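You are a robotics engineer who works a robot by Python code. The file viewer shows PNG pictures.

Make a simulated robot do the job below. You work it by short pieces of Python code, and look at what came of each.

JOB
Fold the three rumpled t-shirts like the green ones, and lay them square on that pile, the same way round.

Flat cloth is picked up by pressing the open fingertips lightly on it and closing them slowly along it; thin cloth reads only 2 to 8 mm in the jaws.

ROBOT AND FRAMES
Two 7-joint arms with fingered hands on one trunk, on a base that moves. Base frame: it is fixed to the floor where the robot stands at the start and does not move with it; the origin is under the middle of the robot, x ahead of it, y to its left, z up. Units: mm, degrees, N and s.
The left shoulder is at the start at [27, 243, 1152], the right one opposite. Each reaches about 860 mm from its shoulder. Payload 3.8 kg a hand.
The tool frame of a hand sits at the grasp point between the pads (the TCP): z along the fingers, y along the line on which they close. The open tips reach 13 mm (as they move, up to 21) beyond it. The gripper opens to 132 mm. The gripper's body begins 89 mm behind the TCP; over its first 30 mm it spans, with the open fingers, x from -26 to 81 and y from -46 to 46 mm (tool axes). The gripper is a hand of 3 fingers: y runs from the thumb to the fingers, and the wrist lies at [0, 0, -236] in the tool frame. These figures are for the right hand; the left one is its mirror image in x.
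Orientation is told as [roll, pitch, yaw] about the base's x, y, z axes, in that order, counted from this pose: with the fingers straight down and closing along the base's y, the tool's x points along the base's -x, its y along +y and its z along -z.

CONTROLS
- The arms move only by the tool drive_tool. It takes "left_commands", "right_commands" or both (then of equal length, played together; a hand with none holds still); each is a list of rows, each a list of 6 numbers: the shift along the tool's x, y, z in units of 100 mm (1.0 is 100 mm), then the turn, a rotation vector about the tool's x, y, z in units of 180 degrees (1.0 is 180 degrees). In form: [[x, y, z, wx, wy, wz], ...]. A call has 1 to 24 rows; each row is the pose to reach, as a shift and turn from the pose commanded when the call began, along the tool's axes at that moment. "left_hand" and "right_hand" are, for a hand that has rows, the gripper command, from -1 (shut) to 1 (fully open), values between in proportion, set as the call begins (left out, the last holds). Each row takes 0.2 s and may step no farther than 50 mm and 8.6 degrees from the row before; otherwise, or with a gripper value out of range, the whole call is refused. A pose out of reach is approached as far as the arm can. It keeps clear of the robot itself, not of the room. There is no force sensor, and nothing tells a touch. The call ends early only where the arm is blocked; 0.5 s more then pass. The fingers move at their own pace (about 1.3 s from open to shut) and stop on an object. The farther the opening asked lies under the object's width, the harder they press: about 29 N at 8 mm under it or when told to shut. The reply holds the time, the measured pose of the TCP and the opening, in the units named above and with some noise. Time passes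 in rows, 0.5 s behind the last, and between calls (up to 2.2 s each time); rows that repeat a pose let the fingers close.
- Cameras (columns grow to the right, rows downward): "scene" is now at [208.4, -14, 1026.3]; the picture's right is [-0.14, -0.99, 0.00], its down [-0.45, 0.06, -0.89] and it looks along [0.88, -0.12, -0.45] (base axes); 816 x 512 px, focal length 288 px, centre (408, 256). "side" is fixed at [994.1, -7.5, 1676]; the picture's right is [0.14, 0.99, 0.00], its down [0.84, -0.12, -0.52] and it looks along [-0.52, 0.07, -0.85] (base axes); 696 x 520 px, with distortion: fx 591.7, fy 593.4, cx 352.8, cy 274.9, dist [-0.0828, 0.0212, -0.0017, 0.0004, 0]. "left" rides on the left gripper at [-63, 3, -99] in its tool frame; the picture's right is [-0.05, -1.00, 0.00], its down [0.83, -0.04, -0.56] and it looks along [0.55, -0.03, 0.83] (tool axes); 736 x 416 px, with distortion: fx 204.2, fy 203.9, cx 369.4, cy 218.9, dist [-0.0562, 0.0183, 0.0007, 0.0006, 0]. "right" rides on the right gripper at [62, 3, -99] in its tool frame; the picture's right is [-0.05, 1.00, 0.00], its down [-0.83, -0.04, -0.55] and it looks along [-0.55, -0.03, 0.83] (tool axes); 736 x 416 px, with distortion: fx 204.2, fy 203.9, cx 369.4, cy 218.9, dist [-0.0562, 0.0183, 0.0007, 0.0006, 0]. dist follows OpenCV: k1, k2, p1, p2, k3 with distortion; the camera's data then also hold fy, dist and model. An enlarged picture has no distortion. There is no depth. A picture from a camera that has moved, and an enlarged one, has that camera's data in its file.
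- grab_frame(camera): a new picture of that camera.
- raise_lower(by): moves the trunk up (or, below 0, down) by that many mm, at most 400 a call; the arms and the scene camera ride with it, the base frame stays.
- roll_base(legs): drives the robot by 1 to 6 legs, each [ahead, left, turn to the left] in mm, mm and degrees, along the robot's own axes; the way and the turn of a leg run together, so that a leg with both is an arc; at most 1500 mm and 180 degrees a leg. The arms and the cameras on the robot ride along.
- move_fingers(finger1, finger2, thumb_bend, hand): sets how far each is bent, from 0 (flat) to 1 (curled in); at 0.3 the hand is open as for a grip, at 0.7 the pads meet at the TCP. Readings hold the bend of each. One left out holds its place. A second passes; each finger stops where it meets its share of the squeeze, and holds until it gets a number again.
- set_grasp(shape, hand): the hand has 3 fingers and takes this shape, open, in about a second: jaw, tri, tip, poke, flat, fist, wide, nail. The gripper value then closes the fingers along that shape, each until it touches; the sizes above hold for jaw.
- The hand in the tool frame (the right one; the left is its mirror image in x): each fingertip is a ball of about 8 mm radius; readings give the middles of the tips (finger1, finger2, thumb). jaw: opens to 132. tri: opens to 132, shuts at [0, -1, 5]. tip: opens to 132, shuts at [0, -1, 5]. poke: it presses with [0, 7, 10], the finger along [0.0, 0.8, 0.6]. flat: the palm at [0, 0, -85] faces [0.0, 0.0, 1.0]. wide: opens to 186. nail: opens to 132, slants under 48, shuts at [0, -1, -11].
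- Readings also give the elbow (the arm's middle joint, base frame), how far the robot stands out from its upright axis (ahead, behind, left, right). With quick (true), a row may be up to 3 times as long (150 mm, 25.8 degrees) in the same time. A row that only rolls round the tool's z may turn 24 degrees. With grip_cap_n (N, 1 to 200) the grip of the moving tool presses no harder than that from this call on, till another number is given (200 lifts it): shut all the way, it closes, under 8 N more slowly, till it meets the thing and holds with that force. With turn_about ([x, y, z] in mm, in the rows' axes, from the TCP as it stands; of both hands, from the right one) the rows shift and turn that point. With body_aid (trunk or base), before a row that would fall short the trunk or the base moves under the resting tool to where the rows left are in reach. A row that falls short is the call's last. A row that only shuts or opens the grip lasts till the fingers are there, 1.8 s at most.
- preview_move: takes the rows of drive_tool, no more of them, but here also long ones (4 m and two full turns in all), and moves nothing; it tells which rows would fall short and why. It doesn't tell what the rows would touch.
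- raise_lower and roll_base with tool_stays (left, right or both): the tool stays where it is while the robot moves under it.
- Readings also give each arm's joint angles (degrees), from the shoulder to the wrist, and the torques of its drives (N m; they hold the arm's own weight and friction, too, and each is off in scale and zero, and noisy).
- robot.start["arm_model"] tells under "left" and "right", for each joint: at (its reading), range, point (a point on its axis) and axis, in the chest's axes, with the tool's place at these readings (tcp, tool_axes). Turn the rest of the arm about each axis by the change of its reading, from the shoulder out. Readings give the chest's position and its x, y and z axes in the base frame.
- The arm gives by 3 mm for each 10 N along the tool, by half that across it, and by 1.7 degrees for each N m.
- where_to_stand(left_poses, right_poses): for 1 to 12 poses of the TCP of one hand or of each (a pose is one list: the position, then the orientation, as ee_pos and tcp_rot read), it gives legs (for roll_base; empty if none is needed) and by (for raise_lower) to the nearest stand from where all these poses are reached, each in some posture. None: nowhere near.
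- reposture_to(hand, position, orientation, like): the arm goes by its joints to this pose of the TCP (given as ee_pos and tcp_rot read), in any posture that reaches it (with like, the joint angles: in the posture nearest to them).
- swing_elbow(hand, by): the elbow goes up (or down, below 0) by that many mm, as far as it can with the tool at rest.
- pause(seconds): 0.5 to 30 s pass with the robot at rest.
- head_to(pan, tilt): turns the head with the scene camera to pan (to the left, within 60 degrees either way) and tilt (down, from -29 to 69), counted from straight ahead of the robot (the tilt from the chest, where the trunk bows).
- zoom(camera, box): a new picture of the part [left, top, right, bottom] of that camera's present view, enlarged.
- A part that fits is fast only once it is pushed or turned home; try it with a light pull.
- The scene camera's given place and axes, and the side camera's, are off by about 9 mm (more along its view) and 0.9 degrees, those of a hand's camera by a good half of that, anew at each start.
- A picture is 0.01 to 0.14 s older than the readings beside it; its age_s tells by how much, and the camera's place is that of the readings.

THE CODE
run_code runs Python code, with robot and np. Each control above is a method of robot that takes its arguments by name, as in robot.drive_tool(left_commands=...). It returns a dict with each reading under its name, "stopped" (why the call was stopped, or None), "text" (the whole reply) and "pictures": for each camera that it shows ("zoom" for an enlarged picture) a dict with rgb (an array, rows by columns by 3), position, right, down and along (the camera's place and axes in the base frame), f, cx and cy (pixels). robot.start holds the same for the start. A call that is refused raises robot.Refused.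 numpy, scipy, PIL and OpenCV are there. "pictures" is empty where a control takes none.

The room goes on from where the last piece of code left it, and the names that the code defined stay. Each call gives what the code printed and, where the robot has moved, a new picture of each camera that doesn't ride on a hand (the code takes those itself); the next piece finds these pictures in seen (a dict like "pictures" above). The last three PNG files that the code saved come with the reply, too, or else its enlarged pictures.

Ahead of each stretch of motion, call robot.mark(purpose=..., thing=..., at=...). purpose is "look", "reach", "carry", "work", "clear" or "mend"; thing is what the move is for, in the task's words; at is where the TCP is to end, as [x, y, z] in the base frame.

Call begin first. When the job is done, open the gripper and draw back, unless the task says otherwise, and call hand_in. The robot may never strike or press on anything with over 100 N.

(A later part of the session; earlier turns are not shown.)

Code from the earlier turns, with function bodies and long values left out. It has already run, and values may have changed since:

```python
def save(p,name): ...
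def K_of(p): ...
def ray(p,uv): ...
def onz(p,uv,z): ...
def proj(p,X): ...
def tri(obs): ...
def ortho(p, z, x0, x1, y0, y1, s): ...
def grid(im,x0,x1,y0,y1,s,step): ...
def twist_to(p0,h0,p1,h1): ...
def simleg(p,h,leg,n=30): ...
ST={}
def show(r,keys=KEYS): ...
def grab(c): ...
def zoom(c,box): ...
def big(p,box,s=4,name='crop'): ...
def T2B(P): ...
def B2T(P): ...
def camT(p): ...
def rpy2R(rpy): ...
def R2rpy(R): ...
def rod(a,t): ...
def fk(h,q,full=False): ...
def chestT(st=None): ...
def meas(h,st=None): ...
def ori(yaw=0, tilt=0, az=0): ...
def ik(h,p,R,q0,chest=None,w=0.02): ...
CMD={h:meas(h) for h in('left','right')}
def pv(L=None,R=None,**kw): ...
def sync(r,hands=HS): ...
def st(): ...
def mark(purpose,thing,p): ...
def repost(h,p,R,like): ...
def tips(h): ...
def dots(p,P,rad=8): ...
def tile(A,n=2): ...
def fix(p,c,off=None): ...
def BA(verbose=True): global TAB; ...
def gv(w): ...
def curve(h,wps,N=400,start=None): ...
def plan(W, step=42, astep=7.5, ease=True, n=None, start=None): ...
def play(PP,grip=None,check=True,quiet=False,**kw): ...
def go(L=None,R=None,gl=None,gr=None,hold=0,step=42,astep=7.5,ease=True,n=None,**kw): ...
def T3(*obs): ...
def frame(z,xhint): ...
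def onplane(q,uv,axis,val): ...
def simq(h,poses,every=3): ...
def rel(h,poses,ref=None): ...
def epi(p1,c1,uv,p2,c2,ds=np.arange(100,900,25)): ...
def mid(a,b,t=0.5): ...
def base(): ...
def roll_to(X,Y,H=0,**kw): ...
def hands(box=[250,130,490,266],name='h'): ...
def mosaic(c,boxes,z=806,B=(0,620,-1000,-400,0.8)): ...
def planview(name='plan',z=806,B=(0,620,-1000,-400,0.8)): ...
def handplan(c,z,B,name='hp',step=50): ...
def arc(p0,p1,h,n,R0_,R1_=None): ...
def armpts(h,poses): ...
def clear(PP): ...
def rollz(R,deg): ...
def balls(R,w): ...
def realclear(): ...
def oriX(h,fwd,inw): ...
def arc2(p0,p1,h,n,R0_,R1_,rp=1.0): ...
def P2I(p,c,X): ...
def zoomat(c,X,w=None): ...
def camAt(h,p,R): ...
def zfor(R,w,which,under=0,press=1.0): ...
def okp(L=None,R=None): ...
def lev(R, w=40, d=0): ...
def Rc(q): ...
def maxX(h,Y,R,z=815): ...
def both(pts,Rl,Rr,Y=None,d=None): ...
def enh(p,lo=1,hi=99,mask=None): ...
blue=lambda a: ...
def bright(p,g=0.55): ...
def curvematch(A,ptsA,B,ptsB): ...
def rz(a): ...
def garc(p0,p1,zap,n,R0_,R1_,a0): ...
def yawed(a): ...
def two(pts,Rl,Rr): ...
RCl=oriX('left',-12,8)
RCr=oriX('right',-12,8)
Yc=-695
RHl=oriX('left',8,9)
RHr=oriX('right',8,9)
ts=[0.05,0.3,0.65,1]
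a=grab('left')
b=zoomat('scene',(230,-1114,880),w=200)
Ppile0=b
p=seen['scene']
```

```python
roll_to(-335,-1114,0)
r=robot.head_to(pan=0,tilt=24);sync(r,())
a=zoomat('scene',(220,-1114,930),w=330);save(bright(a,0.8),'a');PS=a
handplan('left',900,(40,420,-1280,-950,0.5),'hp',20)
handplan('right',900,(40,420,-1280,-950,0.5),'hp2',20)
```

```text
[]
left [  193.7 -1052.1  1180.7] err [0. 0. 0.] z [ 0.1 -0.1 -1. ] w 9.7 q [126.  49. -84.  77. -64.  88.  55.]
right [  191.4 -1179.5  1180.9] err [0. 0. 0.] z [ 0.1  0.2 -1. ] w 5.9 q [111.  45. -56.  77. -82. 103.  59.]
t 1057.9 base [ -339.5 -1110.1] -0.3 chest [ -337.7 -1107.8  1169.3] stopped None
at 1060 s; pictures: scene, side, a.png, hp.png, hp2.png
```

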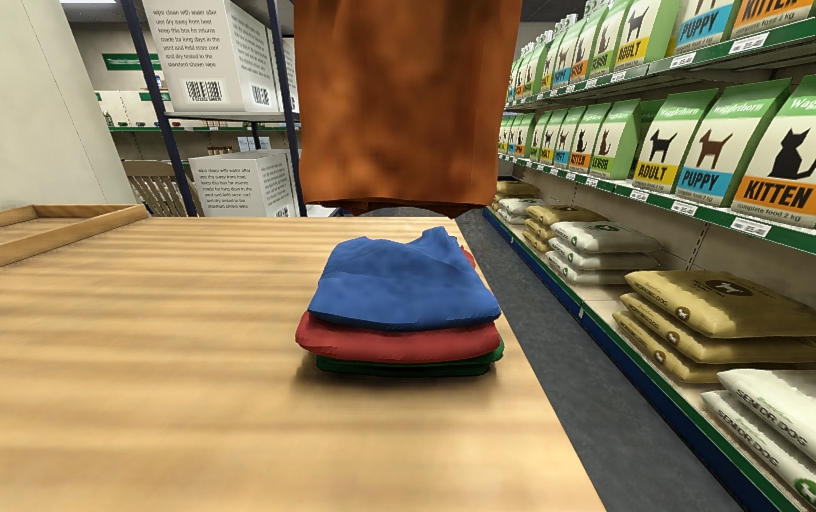

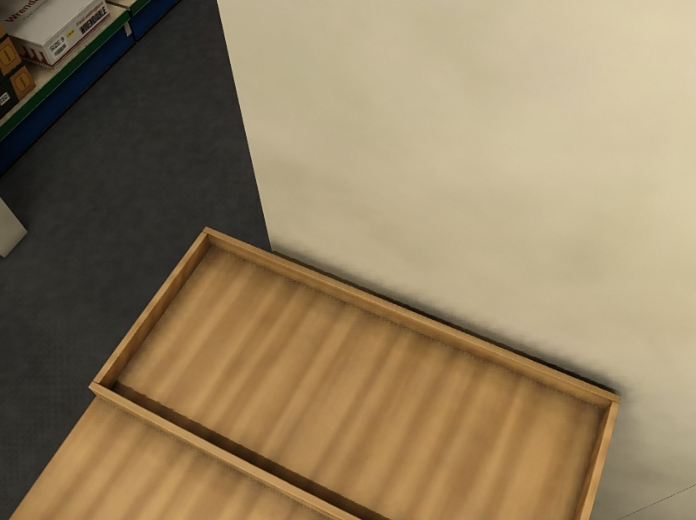

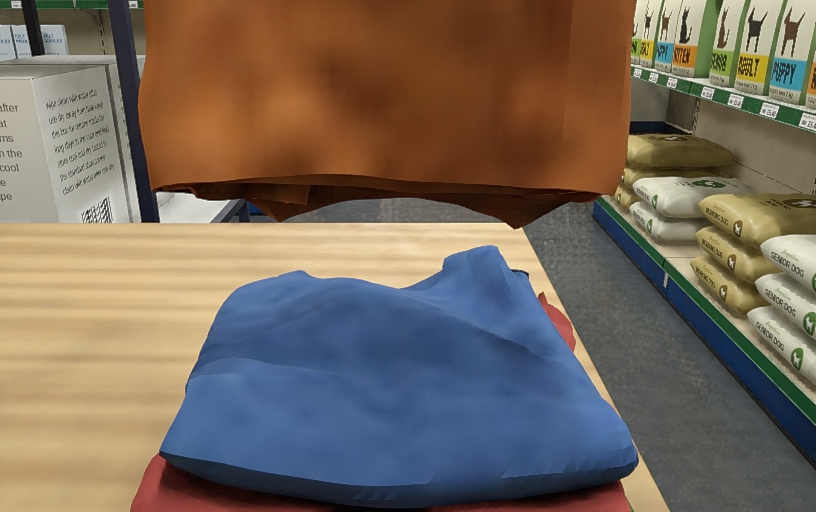

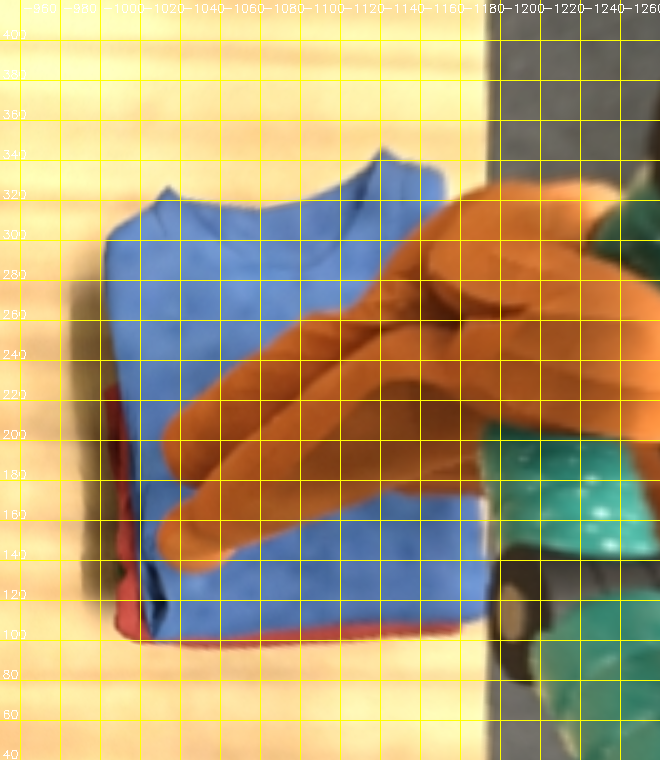

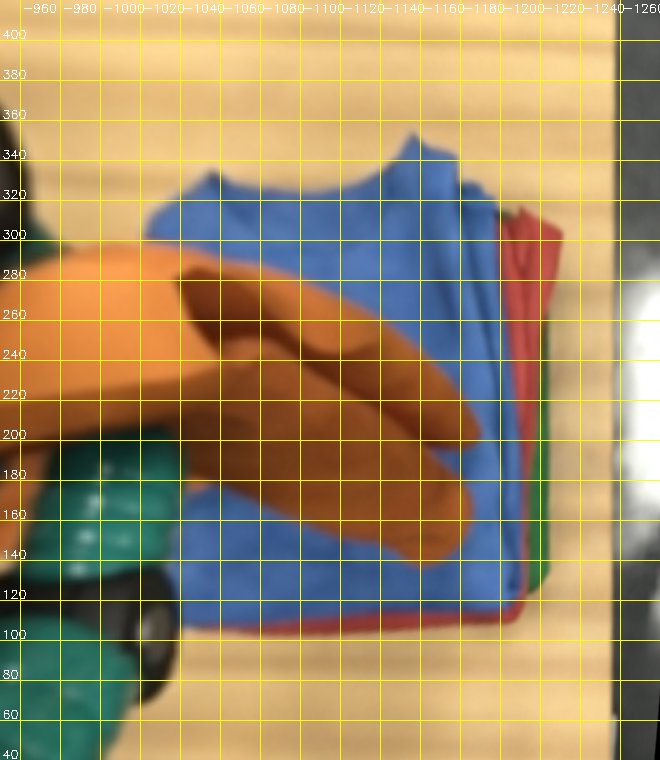

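```python
p=grab('scene');q=fix(p,'scene')
print(q['position'])
for uv in [(605,510),(540,390),(458,219),(300,217)]: print('edge',uv,np.round(onz(q,uv,800)))
a=zoomat('scene',(150,-1100,850),w=260);save(bright(a,0.6),'a');PS=a
b=zoomat('right',(220,-1170,850),w=170);save(bright(b,0.7),'b');PR=b
c=zoomat('left',(220,-1030,850),w=170);save(bright(c,0.7),'c');PL=c
```

```text
[ -121.  -1113.2  1044.7]
edge (605, 510) [   -8. -1251.   800.]
edge (540, 390) [   94. -1248.   800.]
edge (458, 219) [  711. -1265.   800.]
edge (300, 217) [ 742. -783.  800.]
at 1060 s; pictures: a.png, b.png, c.png
```

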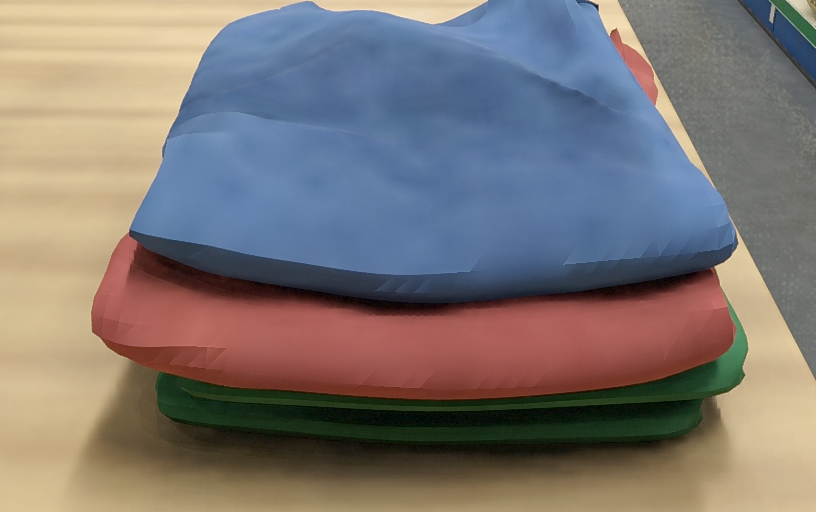

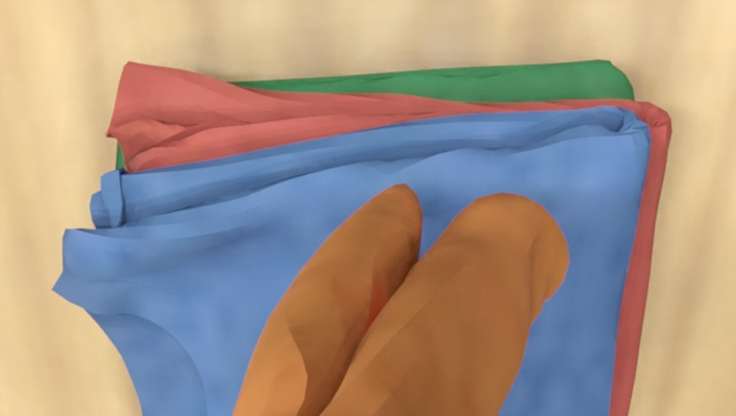

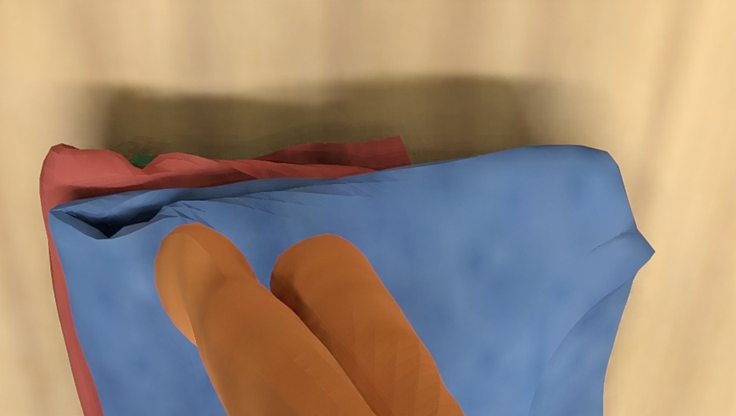

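```python
print('blue near-left',T3((PL,'left',(52,210)),(PS,'scene',(130,232))))
print('blue near-right',T3((PR,'right',(648,122)),(PS,'scene',(738,240))))
print('blue left neck',T3((PL,'left',(655,252)),(PS,'scene',(312,2))))
print('red near-left',T3((PL,'left',(50,150)),(PS,'scene',(93,320))))
print('red near-right',T3((PR,'right',(668,112)),(PS,'scene',(735,340))))
print('red far-right',T3((PR,'right',(128,62)),(PS,'scene',(615,28))))
print('green top near-right',T3((PR,'right',(612,62)),(PS,'scene',(746,360))))
for nm,uv,z in [('green bottom NL',(160,410),805),('green bottom NR',(700,425),805),('green top NL',(175,378),828),('green near mid',(440,440),803)]: print(nm,np.round(onz(fix(PS,'scene'),uv,z)))
for nm,uv,z in [('blue R shoulder',(65,230),895),('blue R neck',(53,288),895),('green top R edge',(230,83),832),('green far',(118,160),825),('blue lower R far',(120,172),880)]: print(nm,np.round(onz(fix(PR,'right'),uv,z)))
for nm,uv,z in [('blue L shoulder',(605,152),885),('red L hem',(402,137),850),('green L',(140,157),825)]: print(nm,np.round(onz(fix(PL,'left'),uv,z)))
```

```text
blue near-left (array([  100.1, -1024.4,   895.6]), [8.7, 8.7])
blue near-right (array([  112.5, -1203.5,   882.2]), [1.1, 1.1])
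blue left neck (array([  337.9, -1039.9,   879.2]), [7.7, 5.3])
red near-left (array([   97.6, -1009.7,   865.9]), [8.3, 8.3])
red near-right (array([  100.5, -1202.5,   853.6]), [1.3, 1.3])
red far-right (array([  316.8, -1215.8,   868.9]), [40.7, 25.6])
green top near-right (array([  121.3, -1216.2,   826.8]), [0.1, 0.1])
green bottom NL [  122. -1012.   805.]
green bottom NR [  114. -1201.   805.]
green top NL [  113. -1023.   828.]
green near mid [  110. -1111.   803.]
blue R shoulder [  344. -1177.   895.]
blue R neck [  355. -1155.   895.]
green top R edge [  281. -1217.   832.]
green far [  339. -1190.   825.]
blue lower R far [  320. -1194.   880.]
blue L shoulder [  306. -1005.   885.]
red L hem [  233. -1005.   850.]
green L [  126. -1016.   825.]
at 1060 s; pictures: none, as the robot has not moved
```

```python
Yp=-1115
def Rt(t): return oriX('left',t,9),oriX('right',t,9)
def seg(pts,ts): return both(pts,[Rt(t)[0] for t in ts],[Rt(t)[1] for t in ts],Y=Yp,d=64)
mark('carry','folded orange t-shirt',(137,-1179,928))
go(**seg([(290,1172),(366,1146),(382,1108)],[16,25,28]),step=30)
a=zoomat('scene',(330,-1114,920),w=260);save(bright(a,0.8),'a');PS=a
b=zoomat('right',(330,-1150,900),w=260);save(bright(b,0.8),'b');PR=b
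c=zoomat('left',(330,-1070,900),w=260);save(bright(c,0.8),'c');PL=c
```

```text
left [  381.8 -1052.7  1106.8] err [-0.2 -1.7 -1.2] z [ 0.5 -0.2 -0.9] w 9.6 q [116.  33. -88.  45. -80.  67.  36.]
right [  380.7 -1180.3  1109.1] err [-1.3 -1.3  1.1] z [ 0.5  0.1 -0.9] w 5.8 q [ 108.   31.  -64.   45. -100.   76.   34.]
t 1061.8 base [ -339.6 -1110.3] -0.3 chest [ -338.4 -1109.7  1168.6] stopped None
at 1063 s; pictures: scene, side, a.png, b.png, c.png
```

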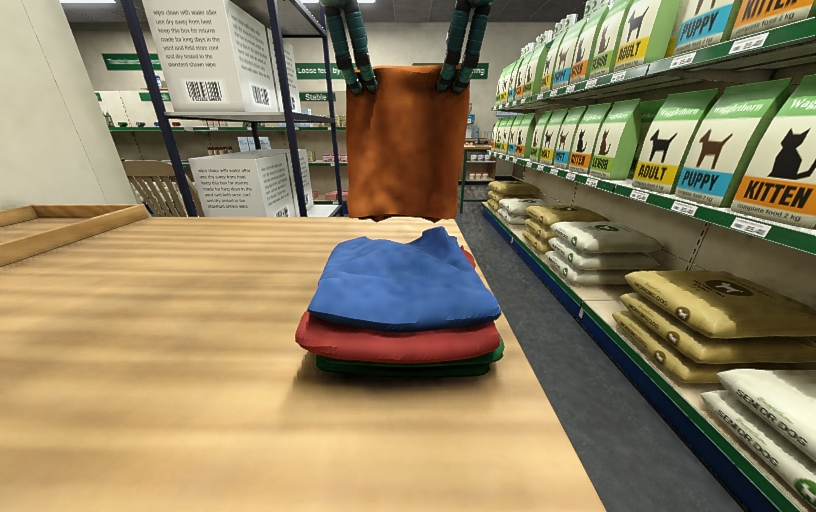

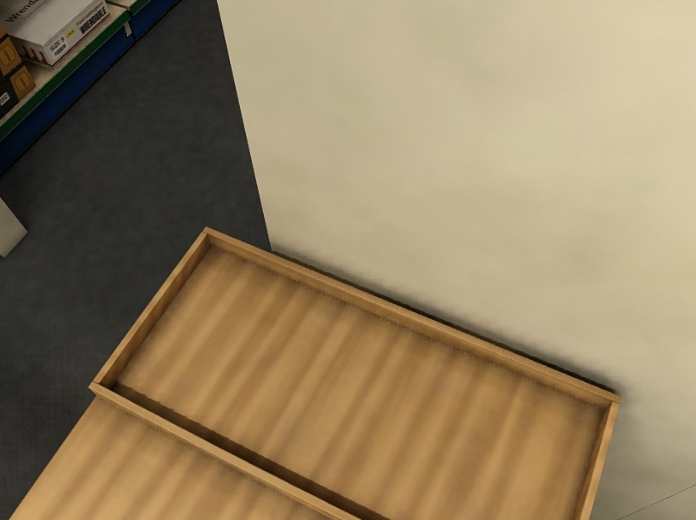

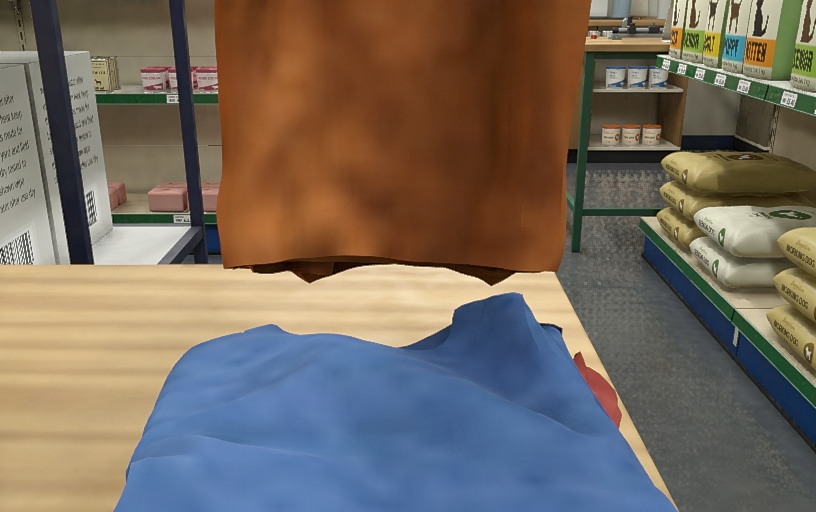

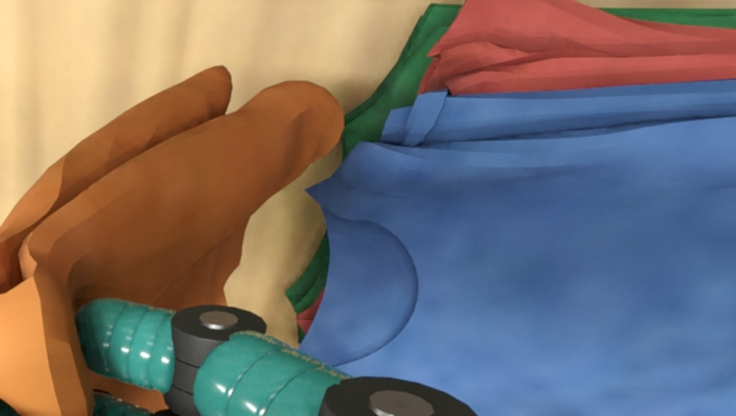

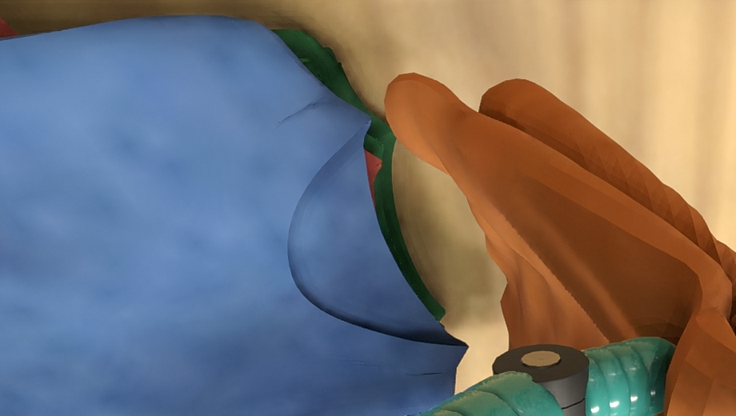

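```python
go(**seg([(388,1089),(368,1078),(332,1068),(294,1053),(257,1030)],[28,29,31,33,34]),step=20)
a=zoomat('scene',(270,-1114,930),w=300);save(bright(a,0.8),'a');PS=a
b=zoomat('right',(290,-1150,900),w=300);save(bright(b,0.8),'b');PR=b
c=zoomat('left',(290,-1070,900),w=300);save(bright(c,0.8),'c');PL=c
```

```text
left [  255.2 -1052.2  1027.3] err [-1.8 -1.2 -2.7] z [ 0.6 -0.2 -0.8] w 9.6 q [ 117.   52.  -98.  101. -104.   55.   80.]
right [  257.6 -1182.5  1030.1] err [ 0.6 -3.5  0.1] z [ 0.6  0.1 -0.8] w 5.8 q [  95.   50.  -67.  100. -115.   74.   70.]
t 1065.4 base [ -339.6 -1110.3] -0.3 chest [ -337.9 -1109.6  1168.2] stopped None
at 1069 s; pictures: scene, side, a.png, b.png, c.png
```

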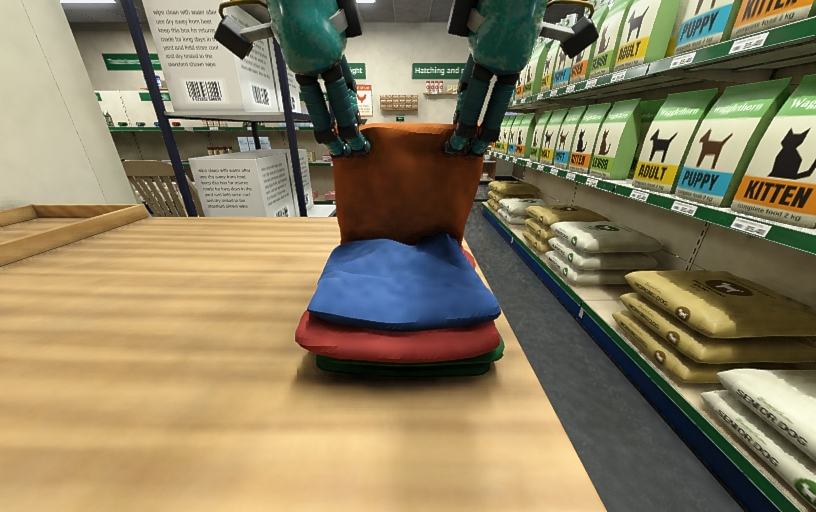

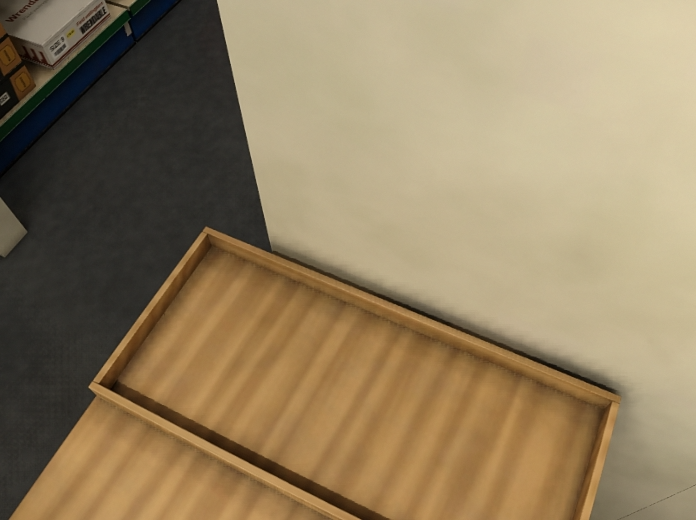

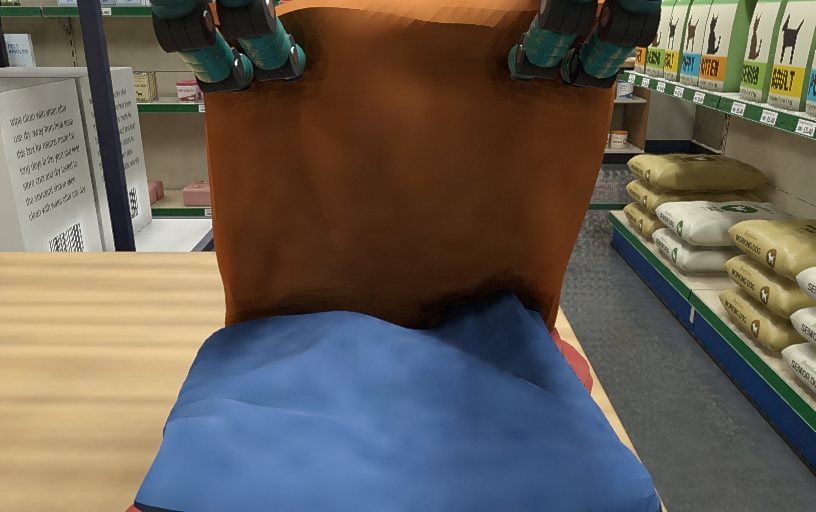

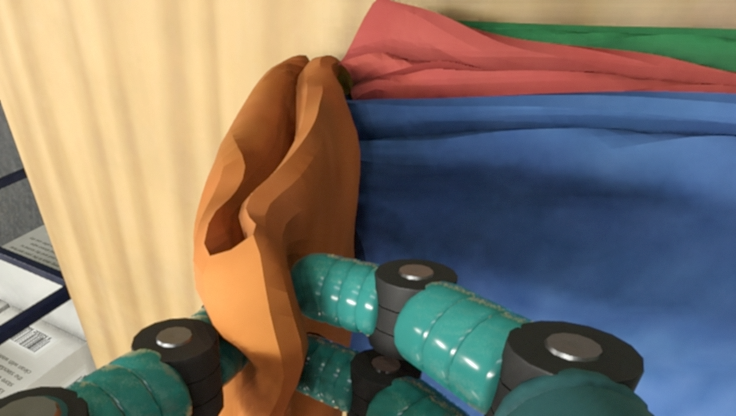

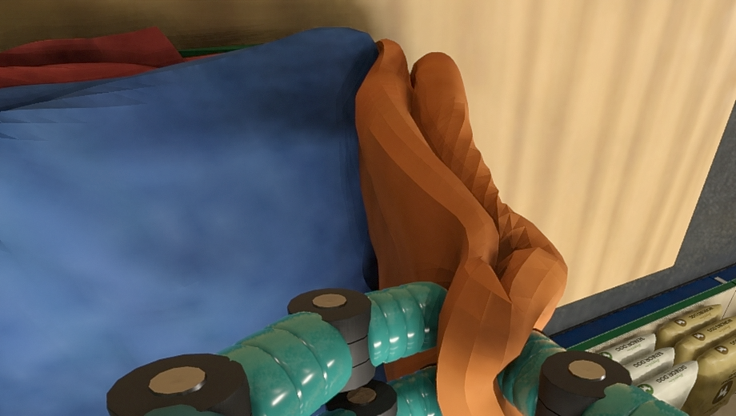

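```python
go(**seg([(217,1016),(182,993),(156,964),(145,942)],[35,36,36,36]),step=18)
a=zoomat('scene',(200,-1114,900),w=330);save(bright(a,0.8),'a');PS=a
b=zoomat('right',(230,-1150,900),w=420);save(bright(b,0.8),'b');PR=b
c=zoomat('left',(230,-1070,900),w=420);save(bright(c,0.8),'c');PL=c
```

```text
left [  142.7 -1053.1   940.6] err [-2.3 -2.1 -1.4] z [ 0.6 -0.2 -0.8] w 9.6 q [ 110.   52. -102.  126. -131.   63.  111.]
right [  146.1 -1182.4   940.4] err [ 1.1 -3.4 -1.6] z [ 0.6  0.2 -0.8] w 5.8 q [  84.   54.  -72.  126. -134.   78.   92.]
t 1072.2 base [ -339.6 -1110.3] -0.3 chest [ -337.9 -1109.8  1168.2] stopped None
at 1073 s; pictures: scene, side, a.png, b.png, c.png
```

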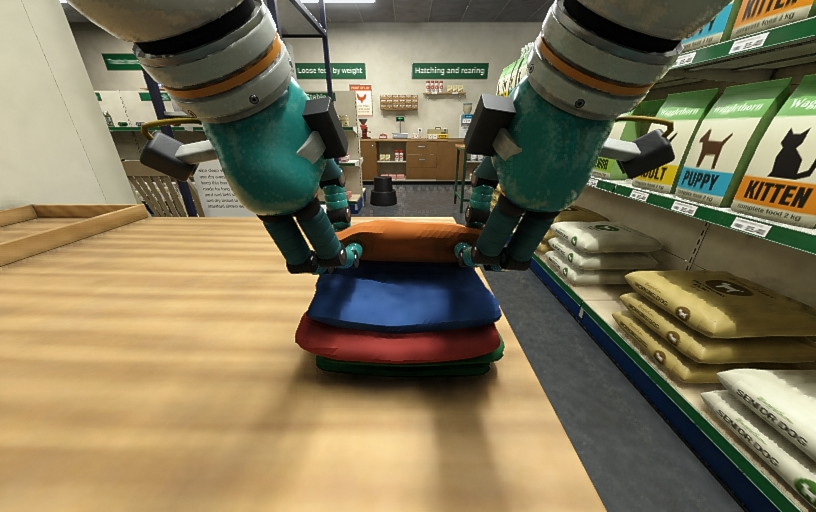

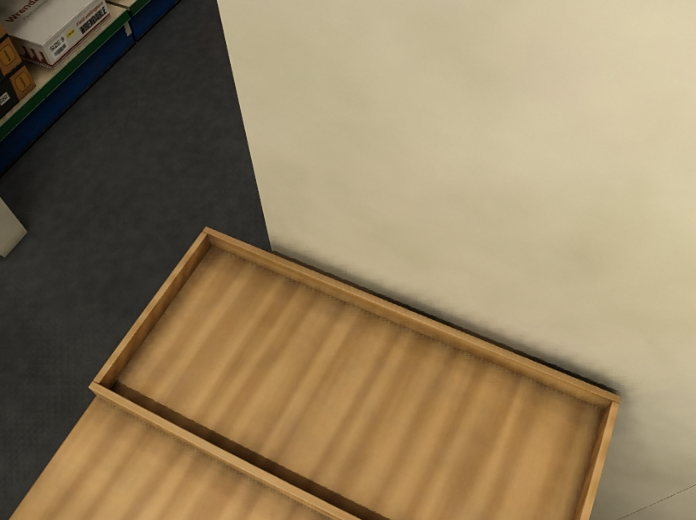

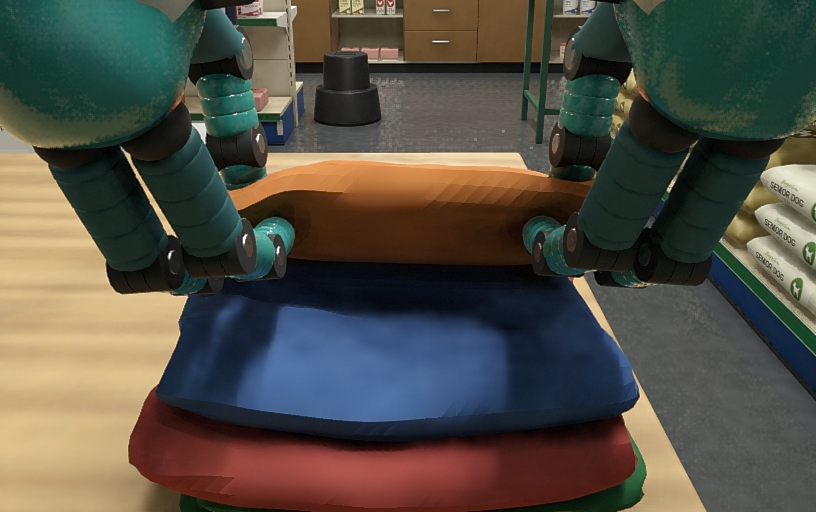

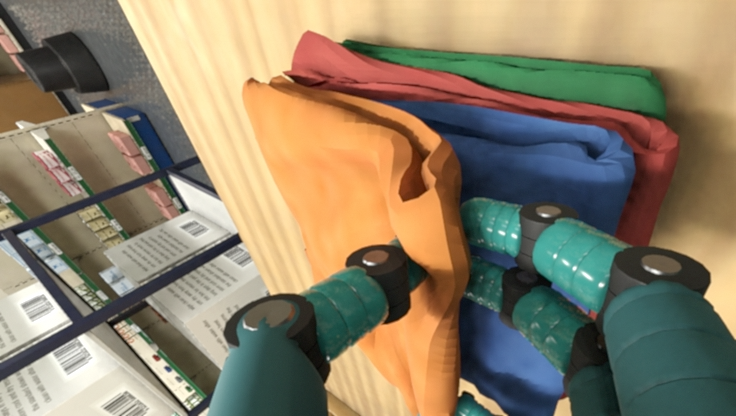

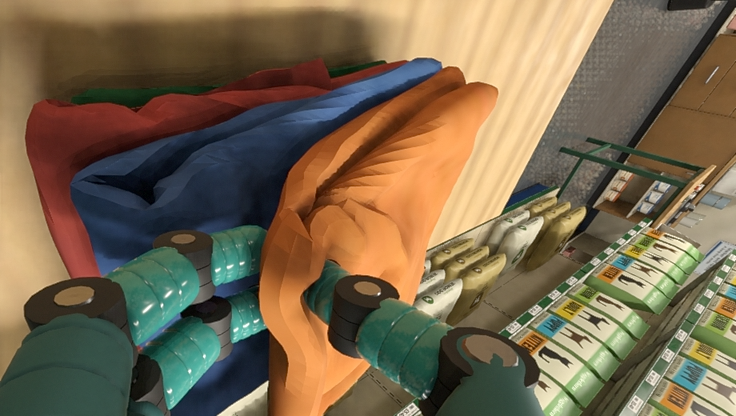

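```python
for nm,uv in [('o R shoulder',(248,82)),('o R hem',(278,77)),('o R side mid',(400,108)),('o R near',(455,150)),('blue NR',(630,150)),('red FR',(308,33))]: print(nm,[np.round(onz(fix(PR,'right'),uv,z)).tolist() for z in (870,885,900,915,930)])
for nm,uv in [('o L shoulder',(497,90)),('o L hem',(460,70)),('o L side mid',(300,160)),('blue FL',(438,62)),('blue NL',(72,185))]: print(nm,[np.round(onz(fix(PL,'left'),uv,z)).tolist() for z in (870,885,900,915,930)])
print('blue NL',T3((PL,'left',(72,185)),(PS,'scene',(158,397))),'blue NR',T3((PR,'right',(633,160)),(PS,'scene',(638,392))))
print(tips('left'),tips('right'))
```

```text
o R shoulder [[372.0, -1197.0, 870.0], [344.0, -1203.0, 885.0], [316.0, -1209.0, 900.0], [288.0, -1215.0, 915.0], [260.0, -1222.0, 930.0]]
o R hem [[331.0, -1204.0, 870.0], [307.0, -1210.0, 885.0], [283.0, -1215.0, 900.0], [259.0, -1220.0, 915.0], [236.0, -1226.0, 930.0]]
o R side mid [[226.0, -1199.0, 870.0], [212.0, -1205.0, 885.0], [199.0, -1211.0, 900.0], [186.0, -1217.0, 915.0], [173.0, -1223.0, 930.0]]
o R near [[190.0, -1184.0, 870.0], [181.0, -1191.0, 885.0], [171.0, -1199.0, 900.0], [161.0, -1207.0, 915.0], [152.0, -1214.0, 930.0]]
blue NR [[111.0, -1201.0, 870.0], [109.0, -1206.0, 885.0], [108.0, -1212.0, 900.0], [106.0, -1218.0, 915.0], [105.0, -1224.0, 930.0]]
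red FR [[289.0, -1230.0, 870.0], [269.0, -1233.0, 885.0], [249.0, -1236.0, 900.0], [230.0, -1238.0, 915.0], [210.0, -1241.0, 930.0]]
o L shoulder [[384.0, -1028.0, 870.0], [353.0, -1023.0, 885.0], [321.0, -1018.0, 900.0], [289.0, -1013.0, 915.0], [258.0, -1008.0, 930.0]]
o L hem [[327.0, -1013.0, 870.0], [302.0, -1010.0, 885.0], [276.0, -1006.0, 900.0], [251.0, -1003.0, 915.0], [225.0, -1000.0, 930.0]]
o L side mid [[205.0, -1047.0, 870.0], [192.0, -1040.0, 885.0], [180.0, -1033.0, 900.0], [168.0, -1026.0, 915.0], [155.0, -1019.0, 930.0]]
blue FL [[302.0, -1008.0, 870.0], [279.0, -1005.0, 885.0], [256.0, -1002.0, 900.0], [233.0, -1000.0, 915.0], [211.0, -997.0, 930.0]]
blue NL [[99.0, -1038.0, 870.0], [98.0, -1032.0, 885.0], [97.0, -1026.0, 900.0], [96.0, -1020.0, 915.0], [94.0, -1014.0, 930.0]]
blue NL (array([   95.3, -1025.6,   893.6]), [12.8, 9.2]) blue NR (array([  107.8, -1202.3,   883.2]), [0.9, 0.7])
[[  136.6 -1042.2   928.9]
 [  138.5 -1065.4   933.2]
 [  154.1 -1054.3   945.3]] [[  140.1 -1193.9   929.3]
 [  141.2 -1169.3   931.4]
 [  157.1 -1181.5   944. ]]
at 1073 s; pictures: none, as the robot has not moved
```

```python
go(**seg([(138,929)],[36]),n=2,quiet=True)
mark('clear','folded orange t-shirt',(70,-1179,1012))
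go(**seg([(134,933)],[36]),gl=40,gr=40,n=3,quiet=True)
a=zoomat('left',(170,-1070,915),w=420);save(bright(a,0.8),'a')
go(**seg([(96,943),(72,970),(70,1012)],[34,26,15]),step=20)
b=zoomat('right',(220,-1140,900),w=480);save(bright(b,0.8),'b');PR=b
c=zoomat('left',(220,-1080,900),w=480);save(bright(c,0.8),'c');PL=c
```

```text
left [   68.9 -1051.3  1011.2] err [-1.1 -0.3 -0.8] z [ 0.2 -0.2 -0.9] w 40.7 q [119.  59. -93. 126. -89.  63.  92.]
right [   69.8 -1181.9  1011.9] err [-0.2 -2.9 -0.1] z [ 0.2  0.2 -1. ] w 41.2 q [ 92.  56. -61. 125. -97.  87.  88.]
t 1077.0 base [ -339.6 -1110.3] -0.3 chest [ -338.5 -1108.   1170.3] stopped None
at 1077 s; pictures: scene, side, a.png, b.png, c.png
```

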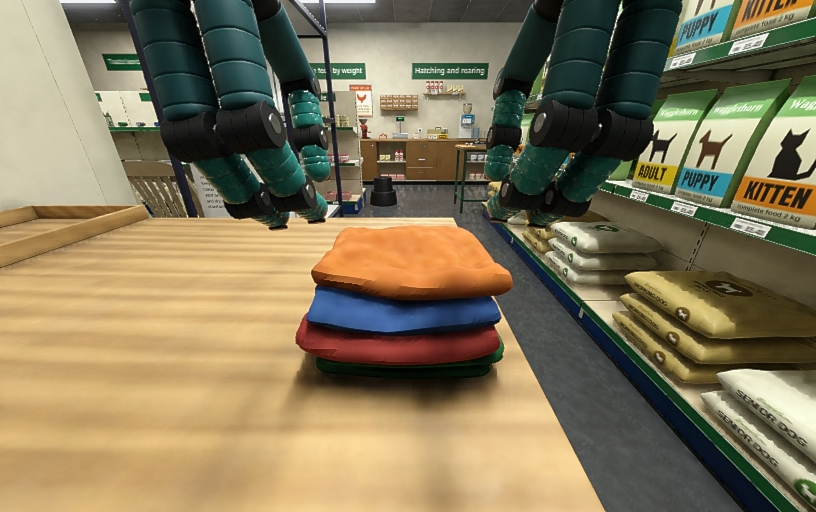

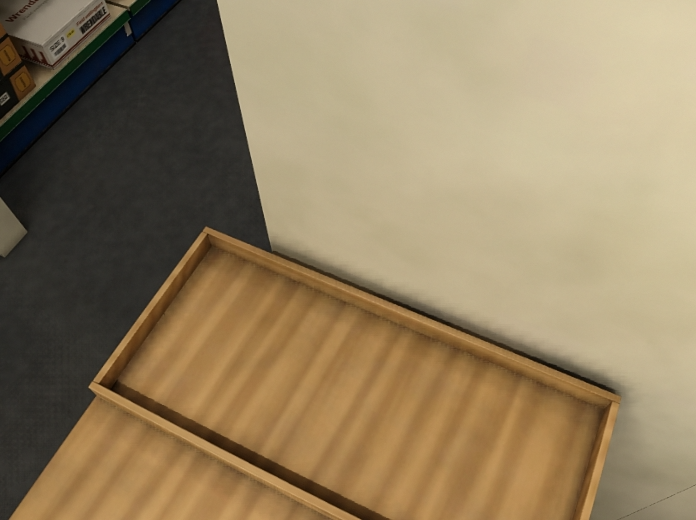

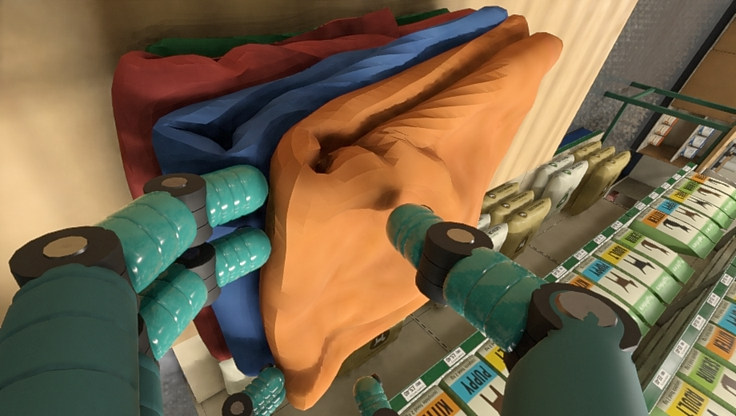

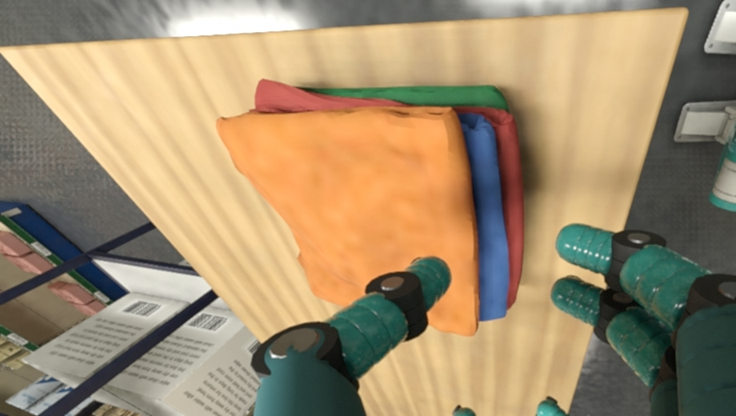

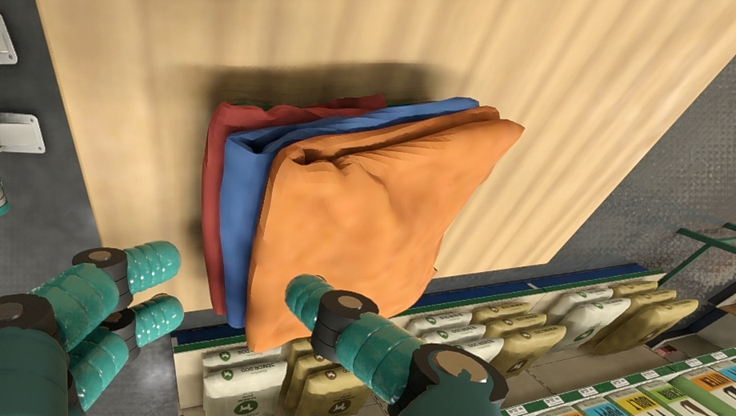

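```python
PS=zoomat('scene',(170,-1114,880),w=280);save(bright(PS,0.7),'a')
PR2=zoomat('right',(220,-1130,900),w=270);save(bright(PR2,0.8),'b')
PL2=zoomat('left',(220,-1090,900),w=300);save(bright(PL2,0.8),'c')
```

```text
at 1077 s; pictures: a.png, b.png, c.png
```

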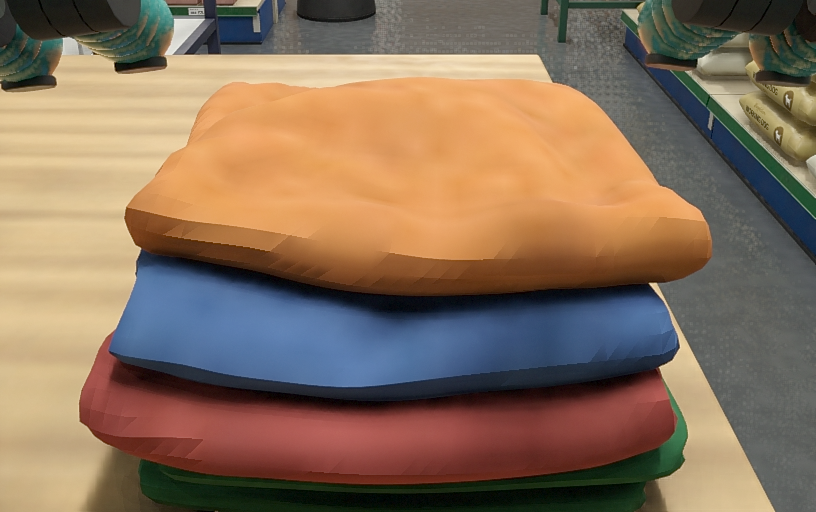

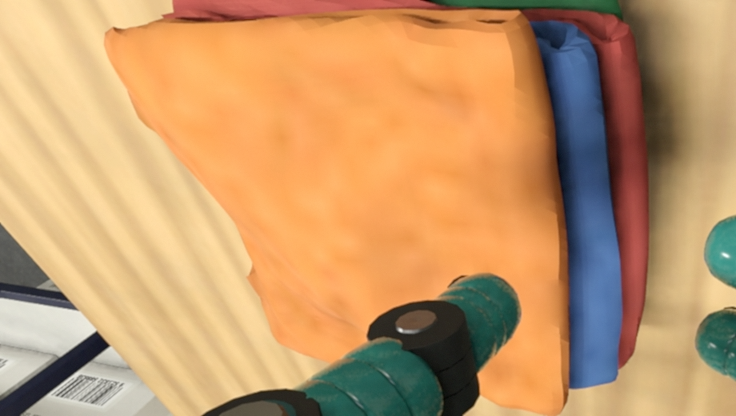

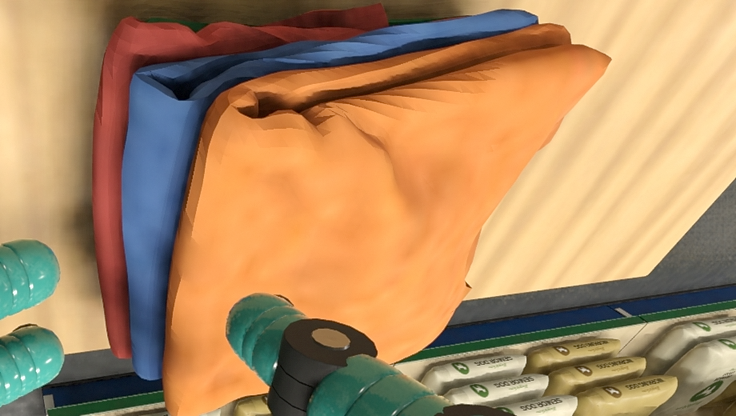

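```python
print('o NL',T3((PL2,'left',(222,95)),(PS,'scene',(126,212))),T3((PR2,'right',(562,410)),(PS,'scene',(126,212))))
print('o NR',T3((PR2,'right',(522,15)),(PS,'scene',(711,245))))
print('o FL',T3((PL2,'left',(610,60)),(PS,'scene',(228,86))),T3((PL2,'left',(610,60)),(PR2,'right',(278,342))))
print('o FR',T3((PR2,'right',(107,33)),(PS,'scene',(570,88))))
print('o neckL',T3((PL2,'left',(545,147)),(PR2,'right',(249,273))))
print('o neckR',T3((PL2,'left',(471,288)),(PR2,'right',(150,128))))
print('b NL',T3((PL2,'left',(133,75)),(PS,'scene',(110,350))),'b NR',T3((PR2,'right',(592,35)),(PS,'scene',(679,345))))
print('r NL',T3((PL2,'left',(122,22)),(PS,'scene',(80,410))),'r NR',T3((PR2,'right',(628,20)),(PS,'scene',(676,425))))
for uv in [(400,280),(400,390),(400,482)]: print([np.round(onplane(fix(PS,'scene'),uv,0,x)).tolist() for x in (95,110,125)])
print([np.round(onplane(fix(PS,'scene'),(430,78),0,x)).tolist() for x in (200,240,280)])
```

```text
o NL (array([  118.9, -1024.8,   926.5]), [2.6, 2.8]) (array([  126.5, -1022.1,   920.4]), [3.2, 5.5])
o NR (array([  128.2, -1217. ,   907. ]), [1.8, 1.7])
o FL (array([  319.7, -1017.8,   904. ]), [5.3, 4.5]) (array([  334.7, -1021.2,   899.1]), [6.9, 4.4])
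o FR (array([  334.5, -1207.3,   894.8]), [0.2, 0.1])
o neckL (array([  344.4, -1067.5,   885.2]), [3.6, 3.0])
o neckR (array([  347.5, -1162.6,   889.8]), [2.6, 3.5])
b NL (array([   93.9, -1024.5,   892.8]), [7.7, 9.4]) b NR (array([  111.2, -1204.5,   878.6]), [1.3, 1.4])
r NL (array([   94.9, -1010.9,   868.9]), [6.9, 8.4]) r NR (array([  102.3, -1204.1,   852.7]), [1.2, 1.4])
[[95.0, -1111.0, 915.0], [110.0, -1111.0, 906.0], [125.0, -1111.0, 896.0]]
[[95.0, -1111.0, 874.0], [110.0, -1111.0, 862.0], [125.0, -1111.0, 850.0]]
[[95.0, -1111.0, 836.0], [110.0, -1111.0, 821.0], [125.0, -1110.0, 807.0]]
[[200.0, -1123.0, 944.0], [240.0, -1124.0, 931.0], [280.0, -1126.0, 919.0]]
at 1077 s; pictures: none, as the robot has not moved
```

```python
a=zoomat('left',(210,-1012,850),w=200);save(bright(a,0.65),'a')
b=zoomat('right',(220,-1215,850),w=200);save(bright(b,0.75),'b')
save(bright(Ppile0,0.6),'c')
```

```text
at 1077 s; pictures: a.png, b.png, c.png
```

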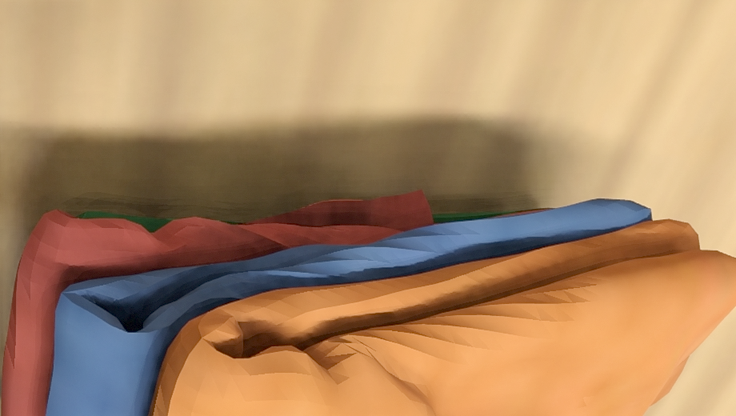

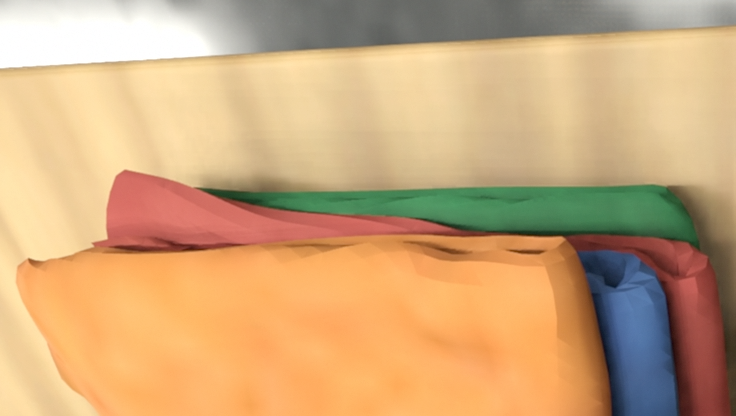

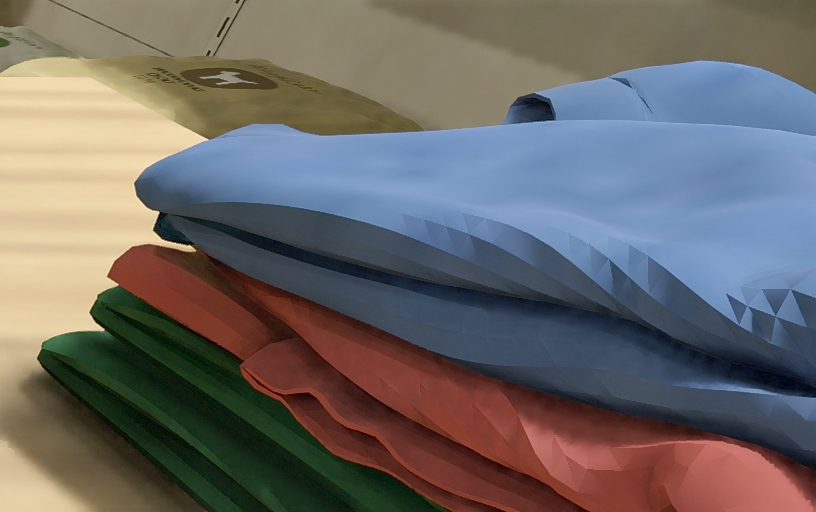

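```python
a=zoomat('right',(315,-1114,905),w=130);b=zoomat('left',(315,-1114,905),w=130)
om=lambda x:(x[...,0]>1.25*x[...,1])&(x[...,0]>1.8*x[...,2])
save(enh(a,2,99,om),'a');save(enh(b,2,99,om),'b')
c=zoomat('scene',(300,-1114,915),w=140);save(c,'c')
```

```text
at 1077 s; pictures: a.png, b.png, c.png
```

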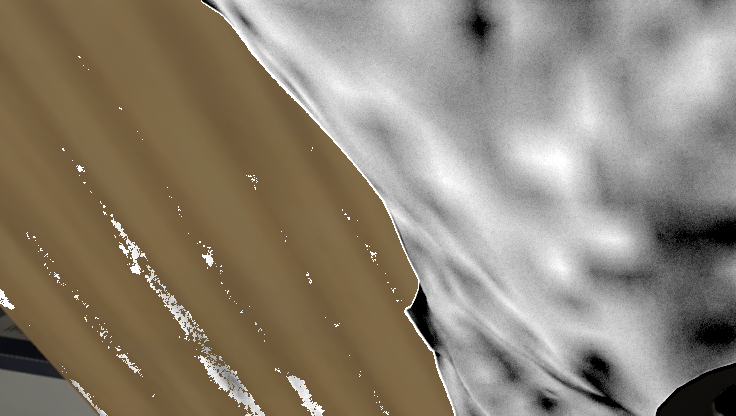

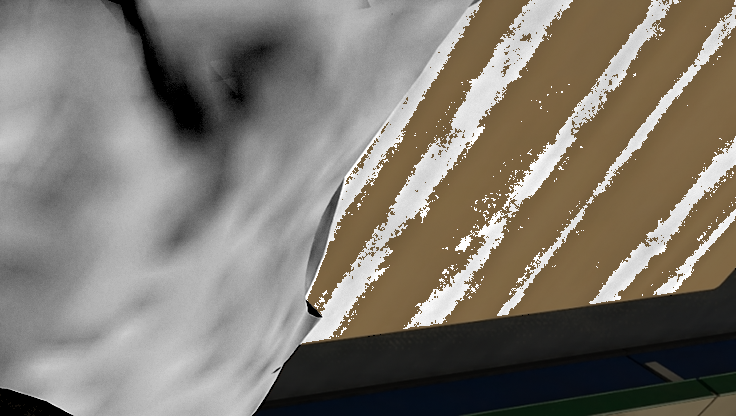

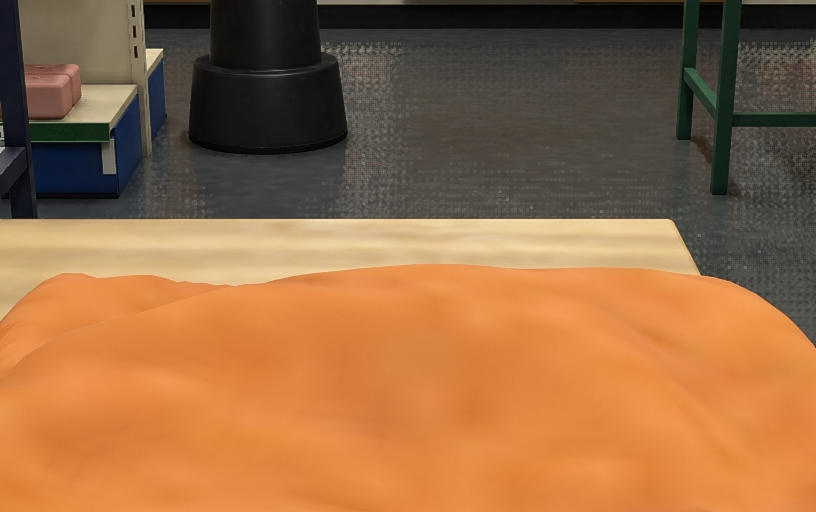

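```python
mark('clear','pile of t-shirts',(175,-1214,1170))
go(**both([(175,1170)],oriX('left',12,6),oriX('right',12,6),Y=-1114,d=100),gl=120,gr=120)
b=zoomat('right',(230,-1114,900),w=230);save(bright(b,0.9),'b');PR=b
c=zoomat('left',(230,-1114,900),w=230);save(bright(c,0.9),'c');PL=c
handplan('left',900,(40,420,-1280,-960,0.5),'hp',20)
```

```text
left [  174.4 -1013.3  1169.5] err [-0.6  0.7 -0.5] z [ 0.2 -0.1 -1. ] w 119.4 q [126.  57. -86.  90. -68.  84.  59.]
right [  174.7 -1216.2  1170.7] err [-0.3 -2.2  0.7] z [ 0.2  0.1 -1. ] w 119.3 q [108.  52. -56.  88. -83. 102.  62.]
t 1078.8 base [ -339.6 -1110.3] -0.3 chest [ -339.7 -1108.7  1170.7] stopped None
at 1079 s; pictures: scene, side, b.png, c.png, hp.png
```

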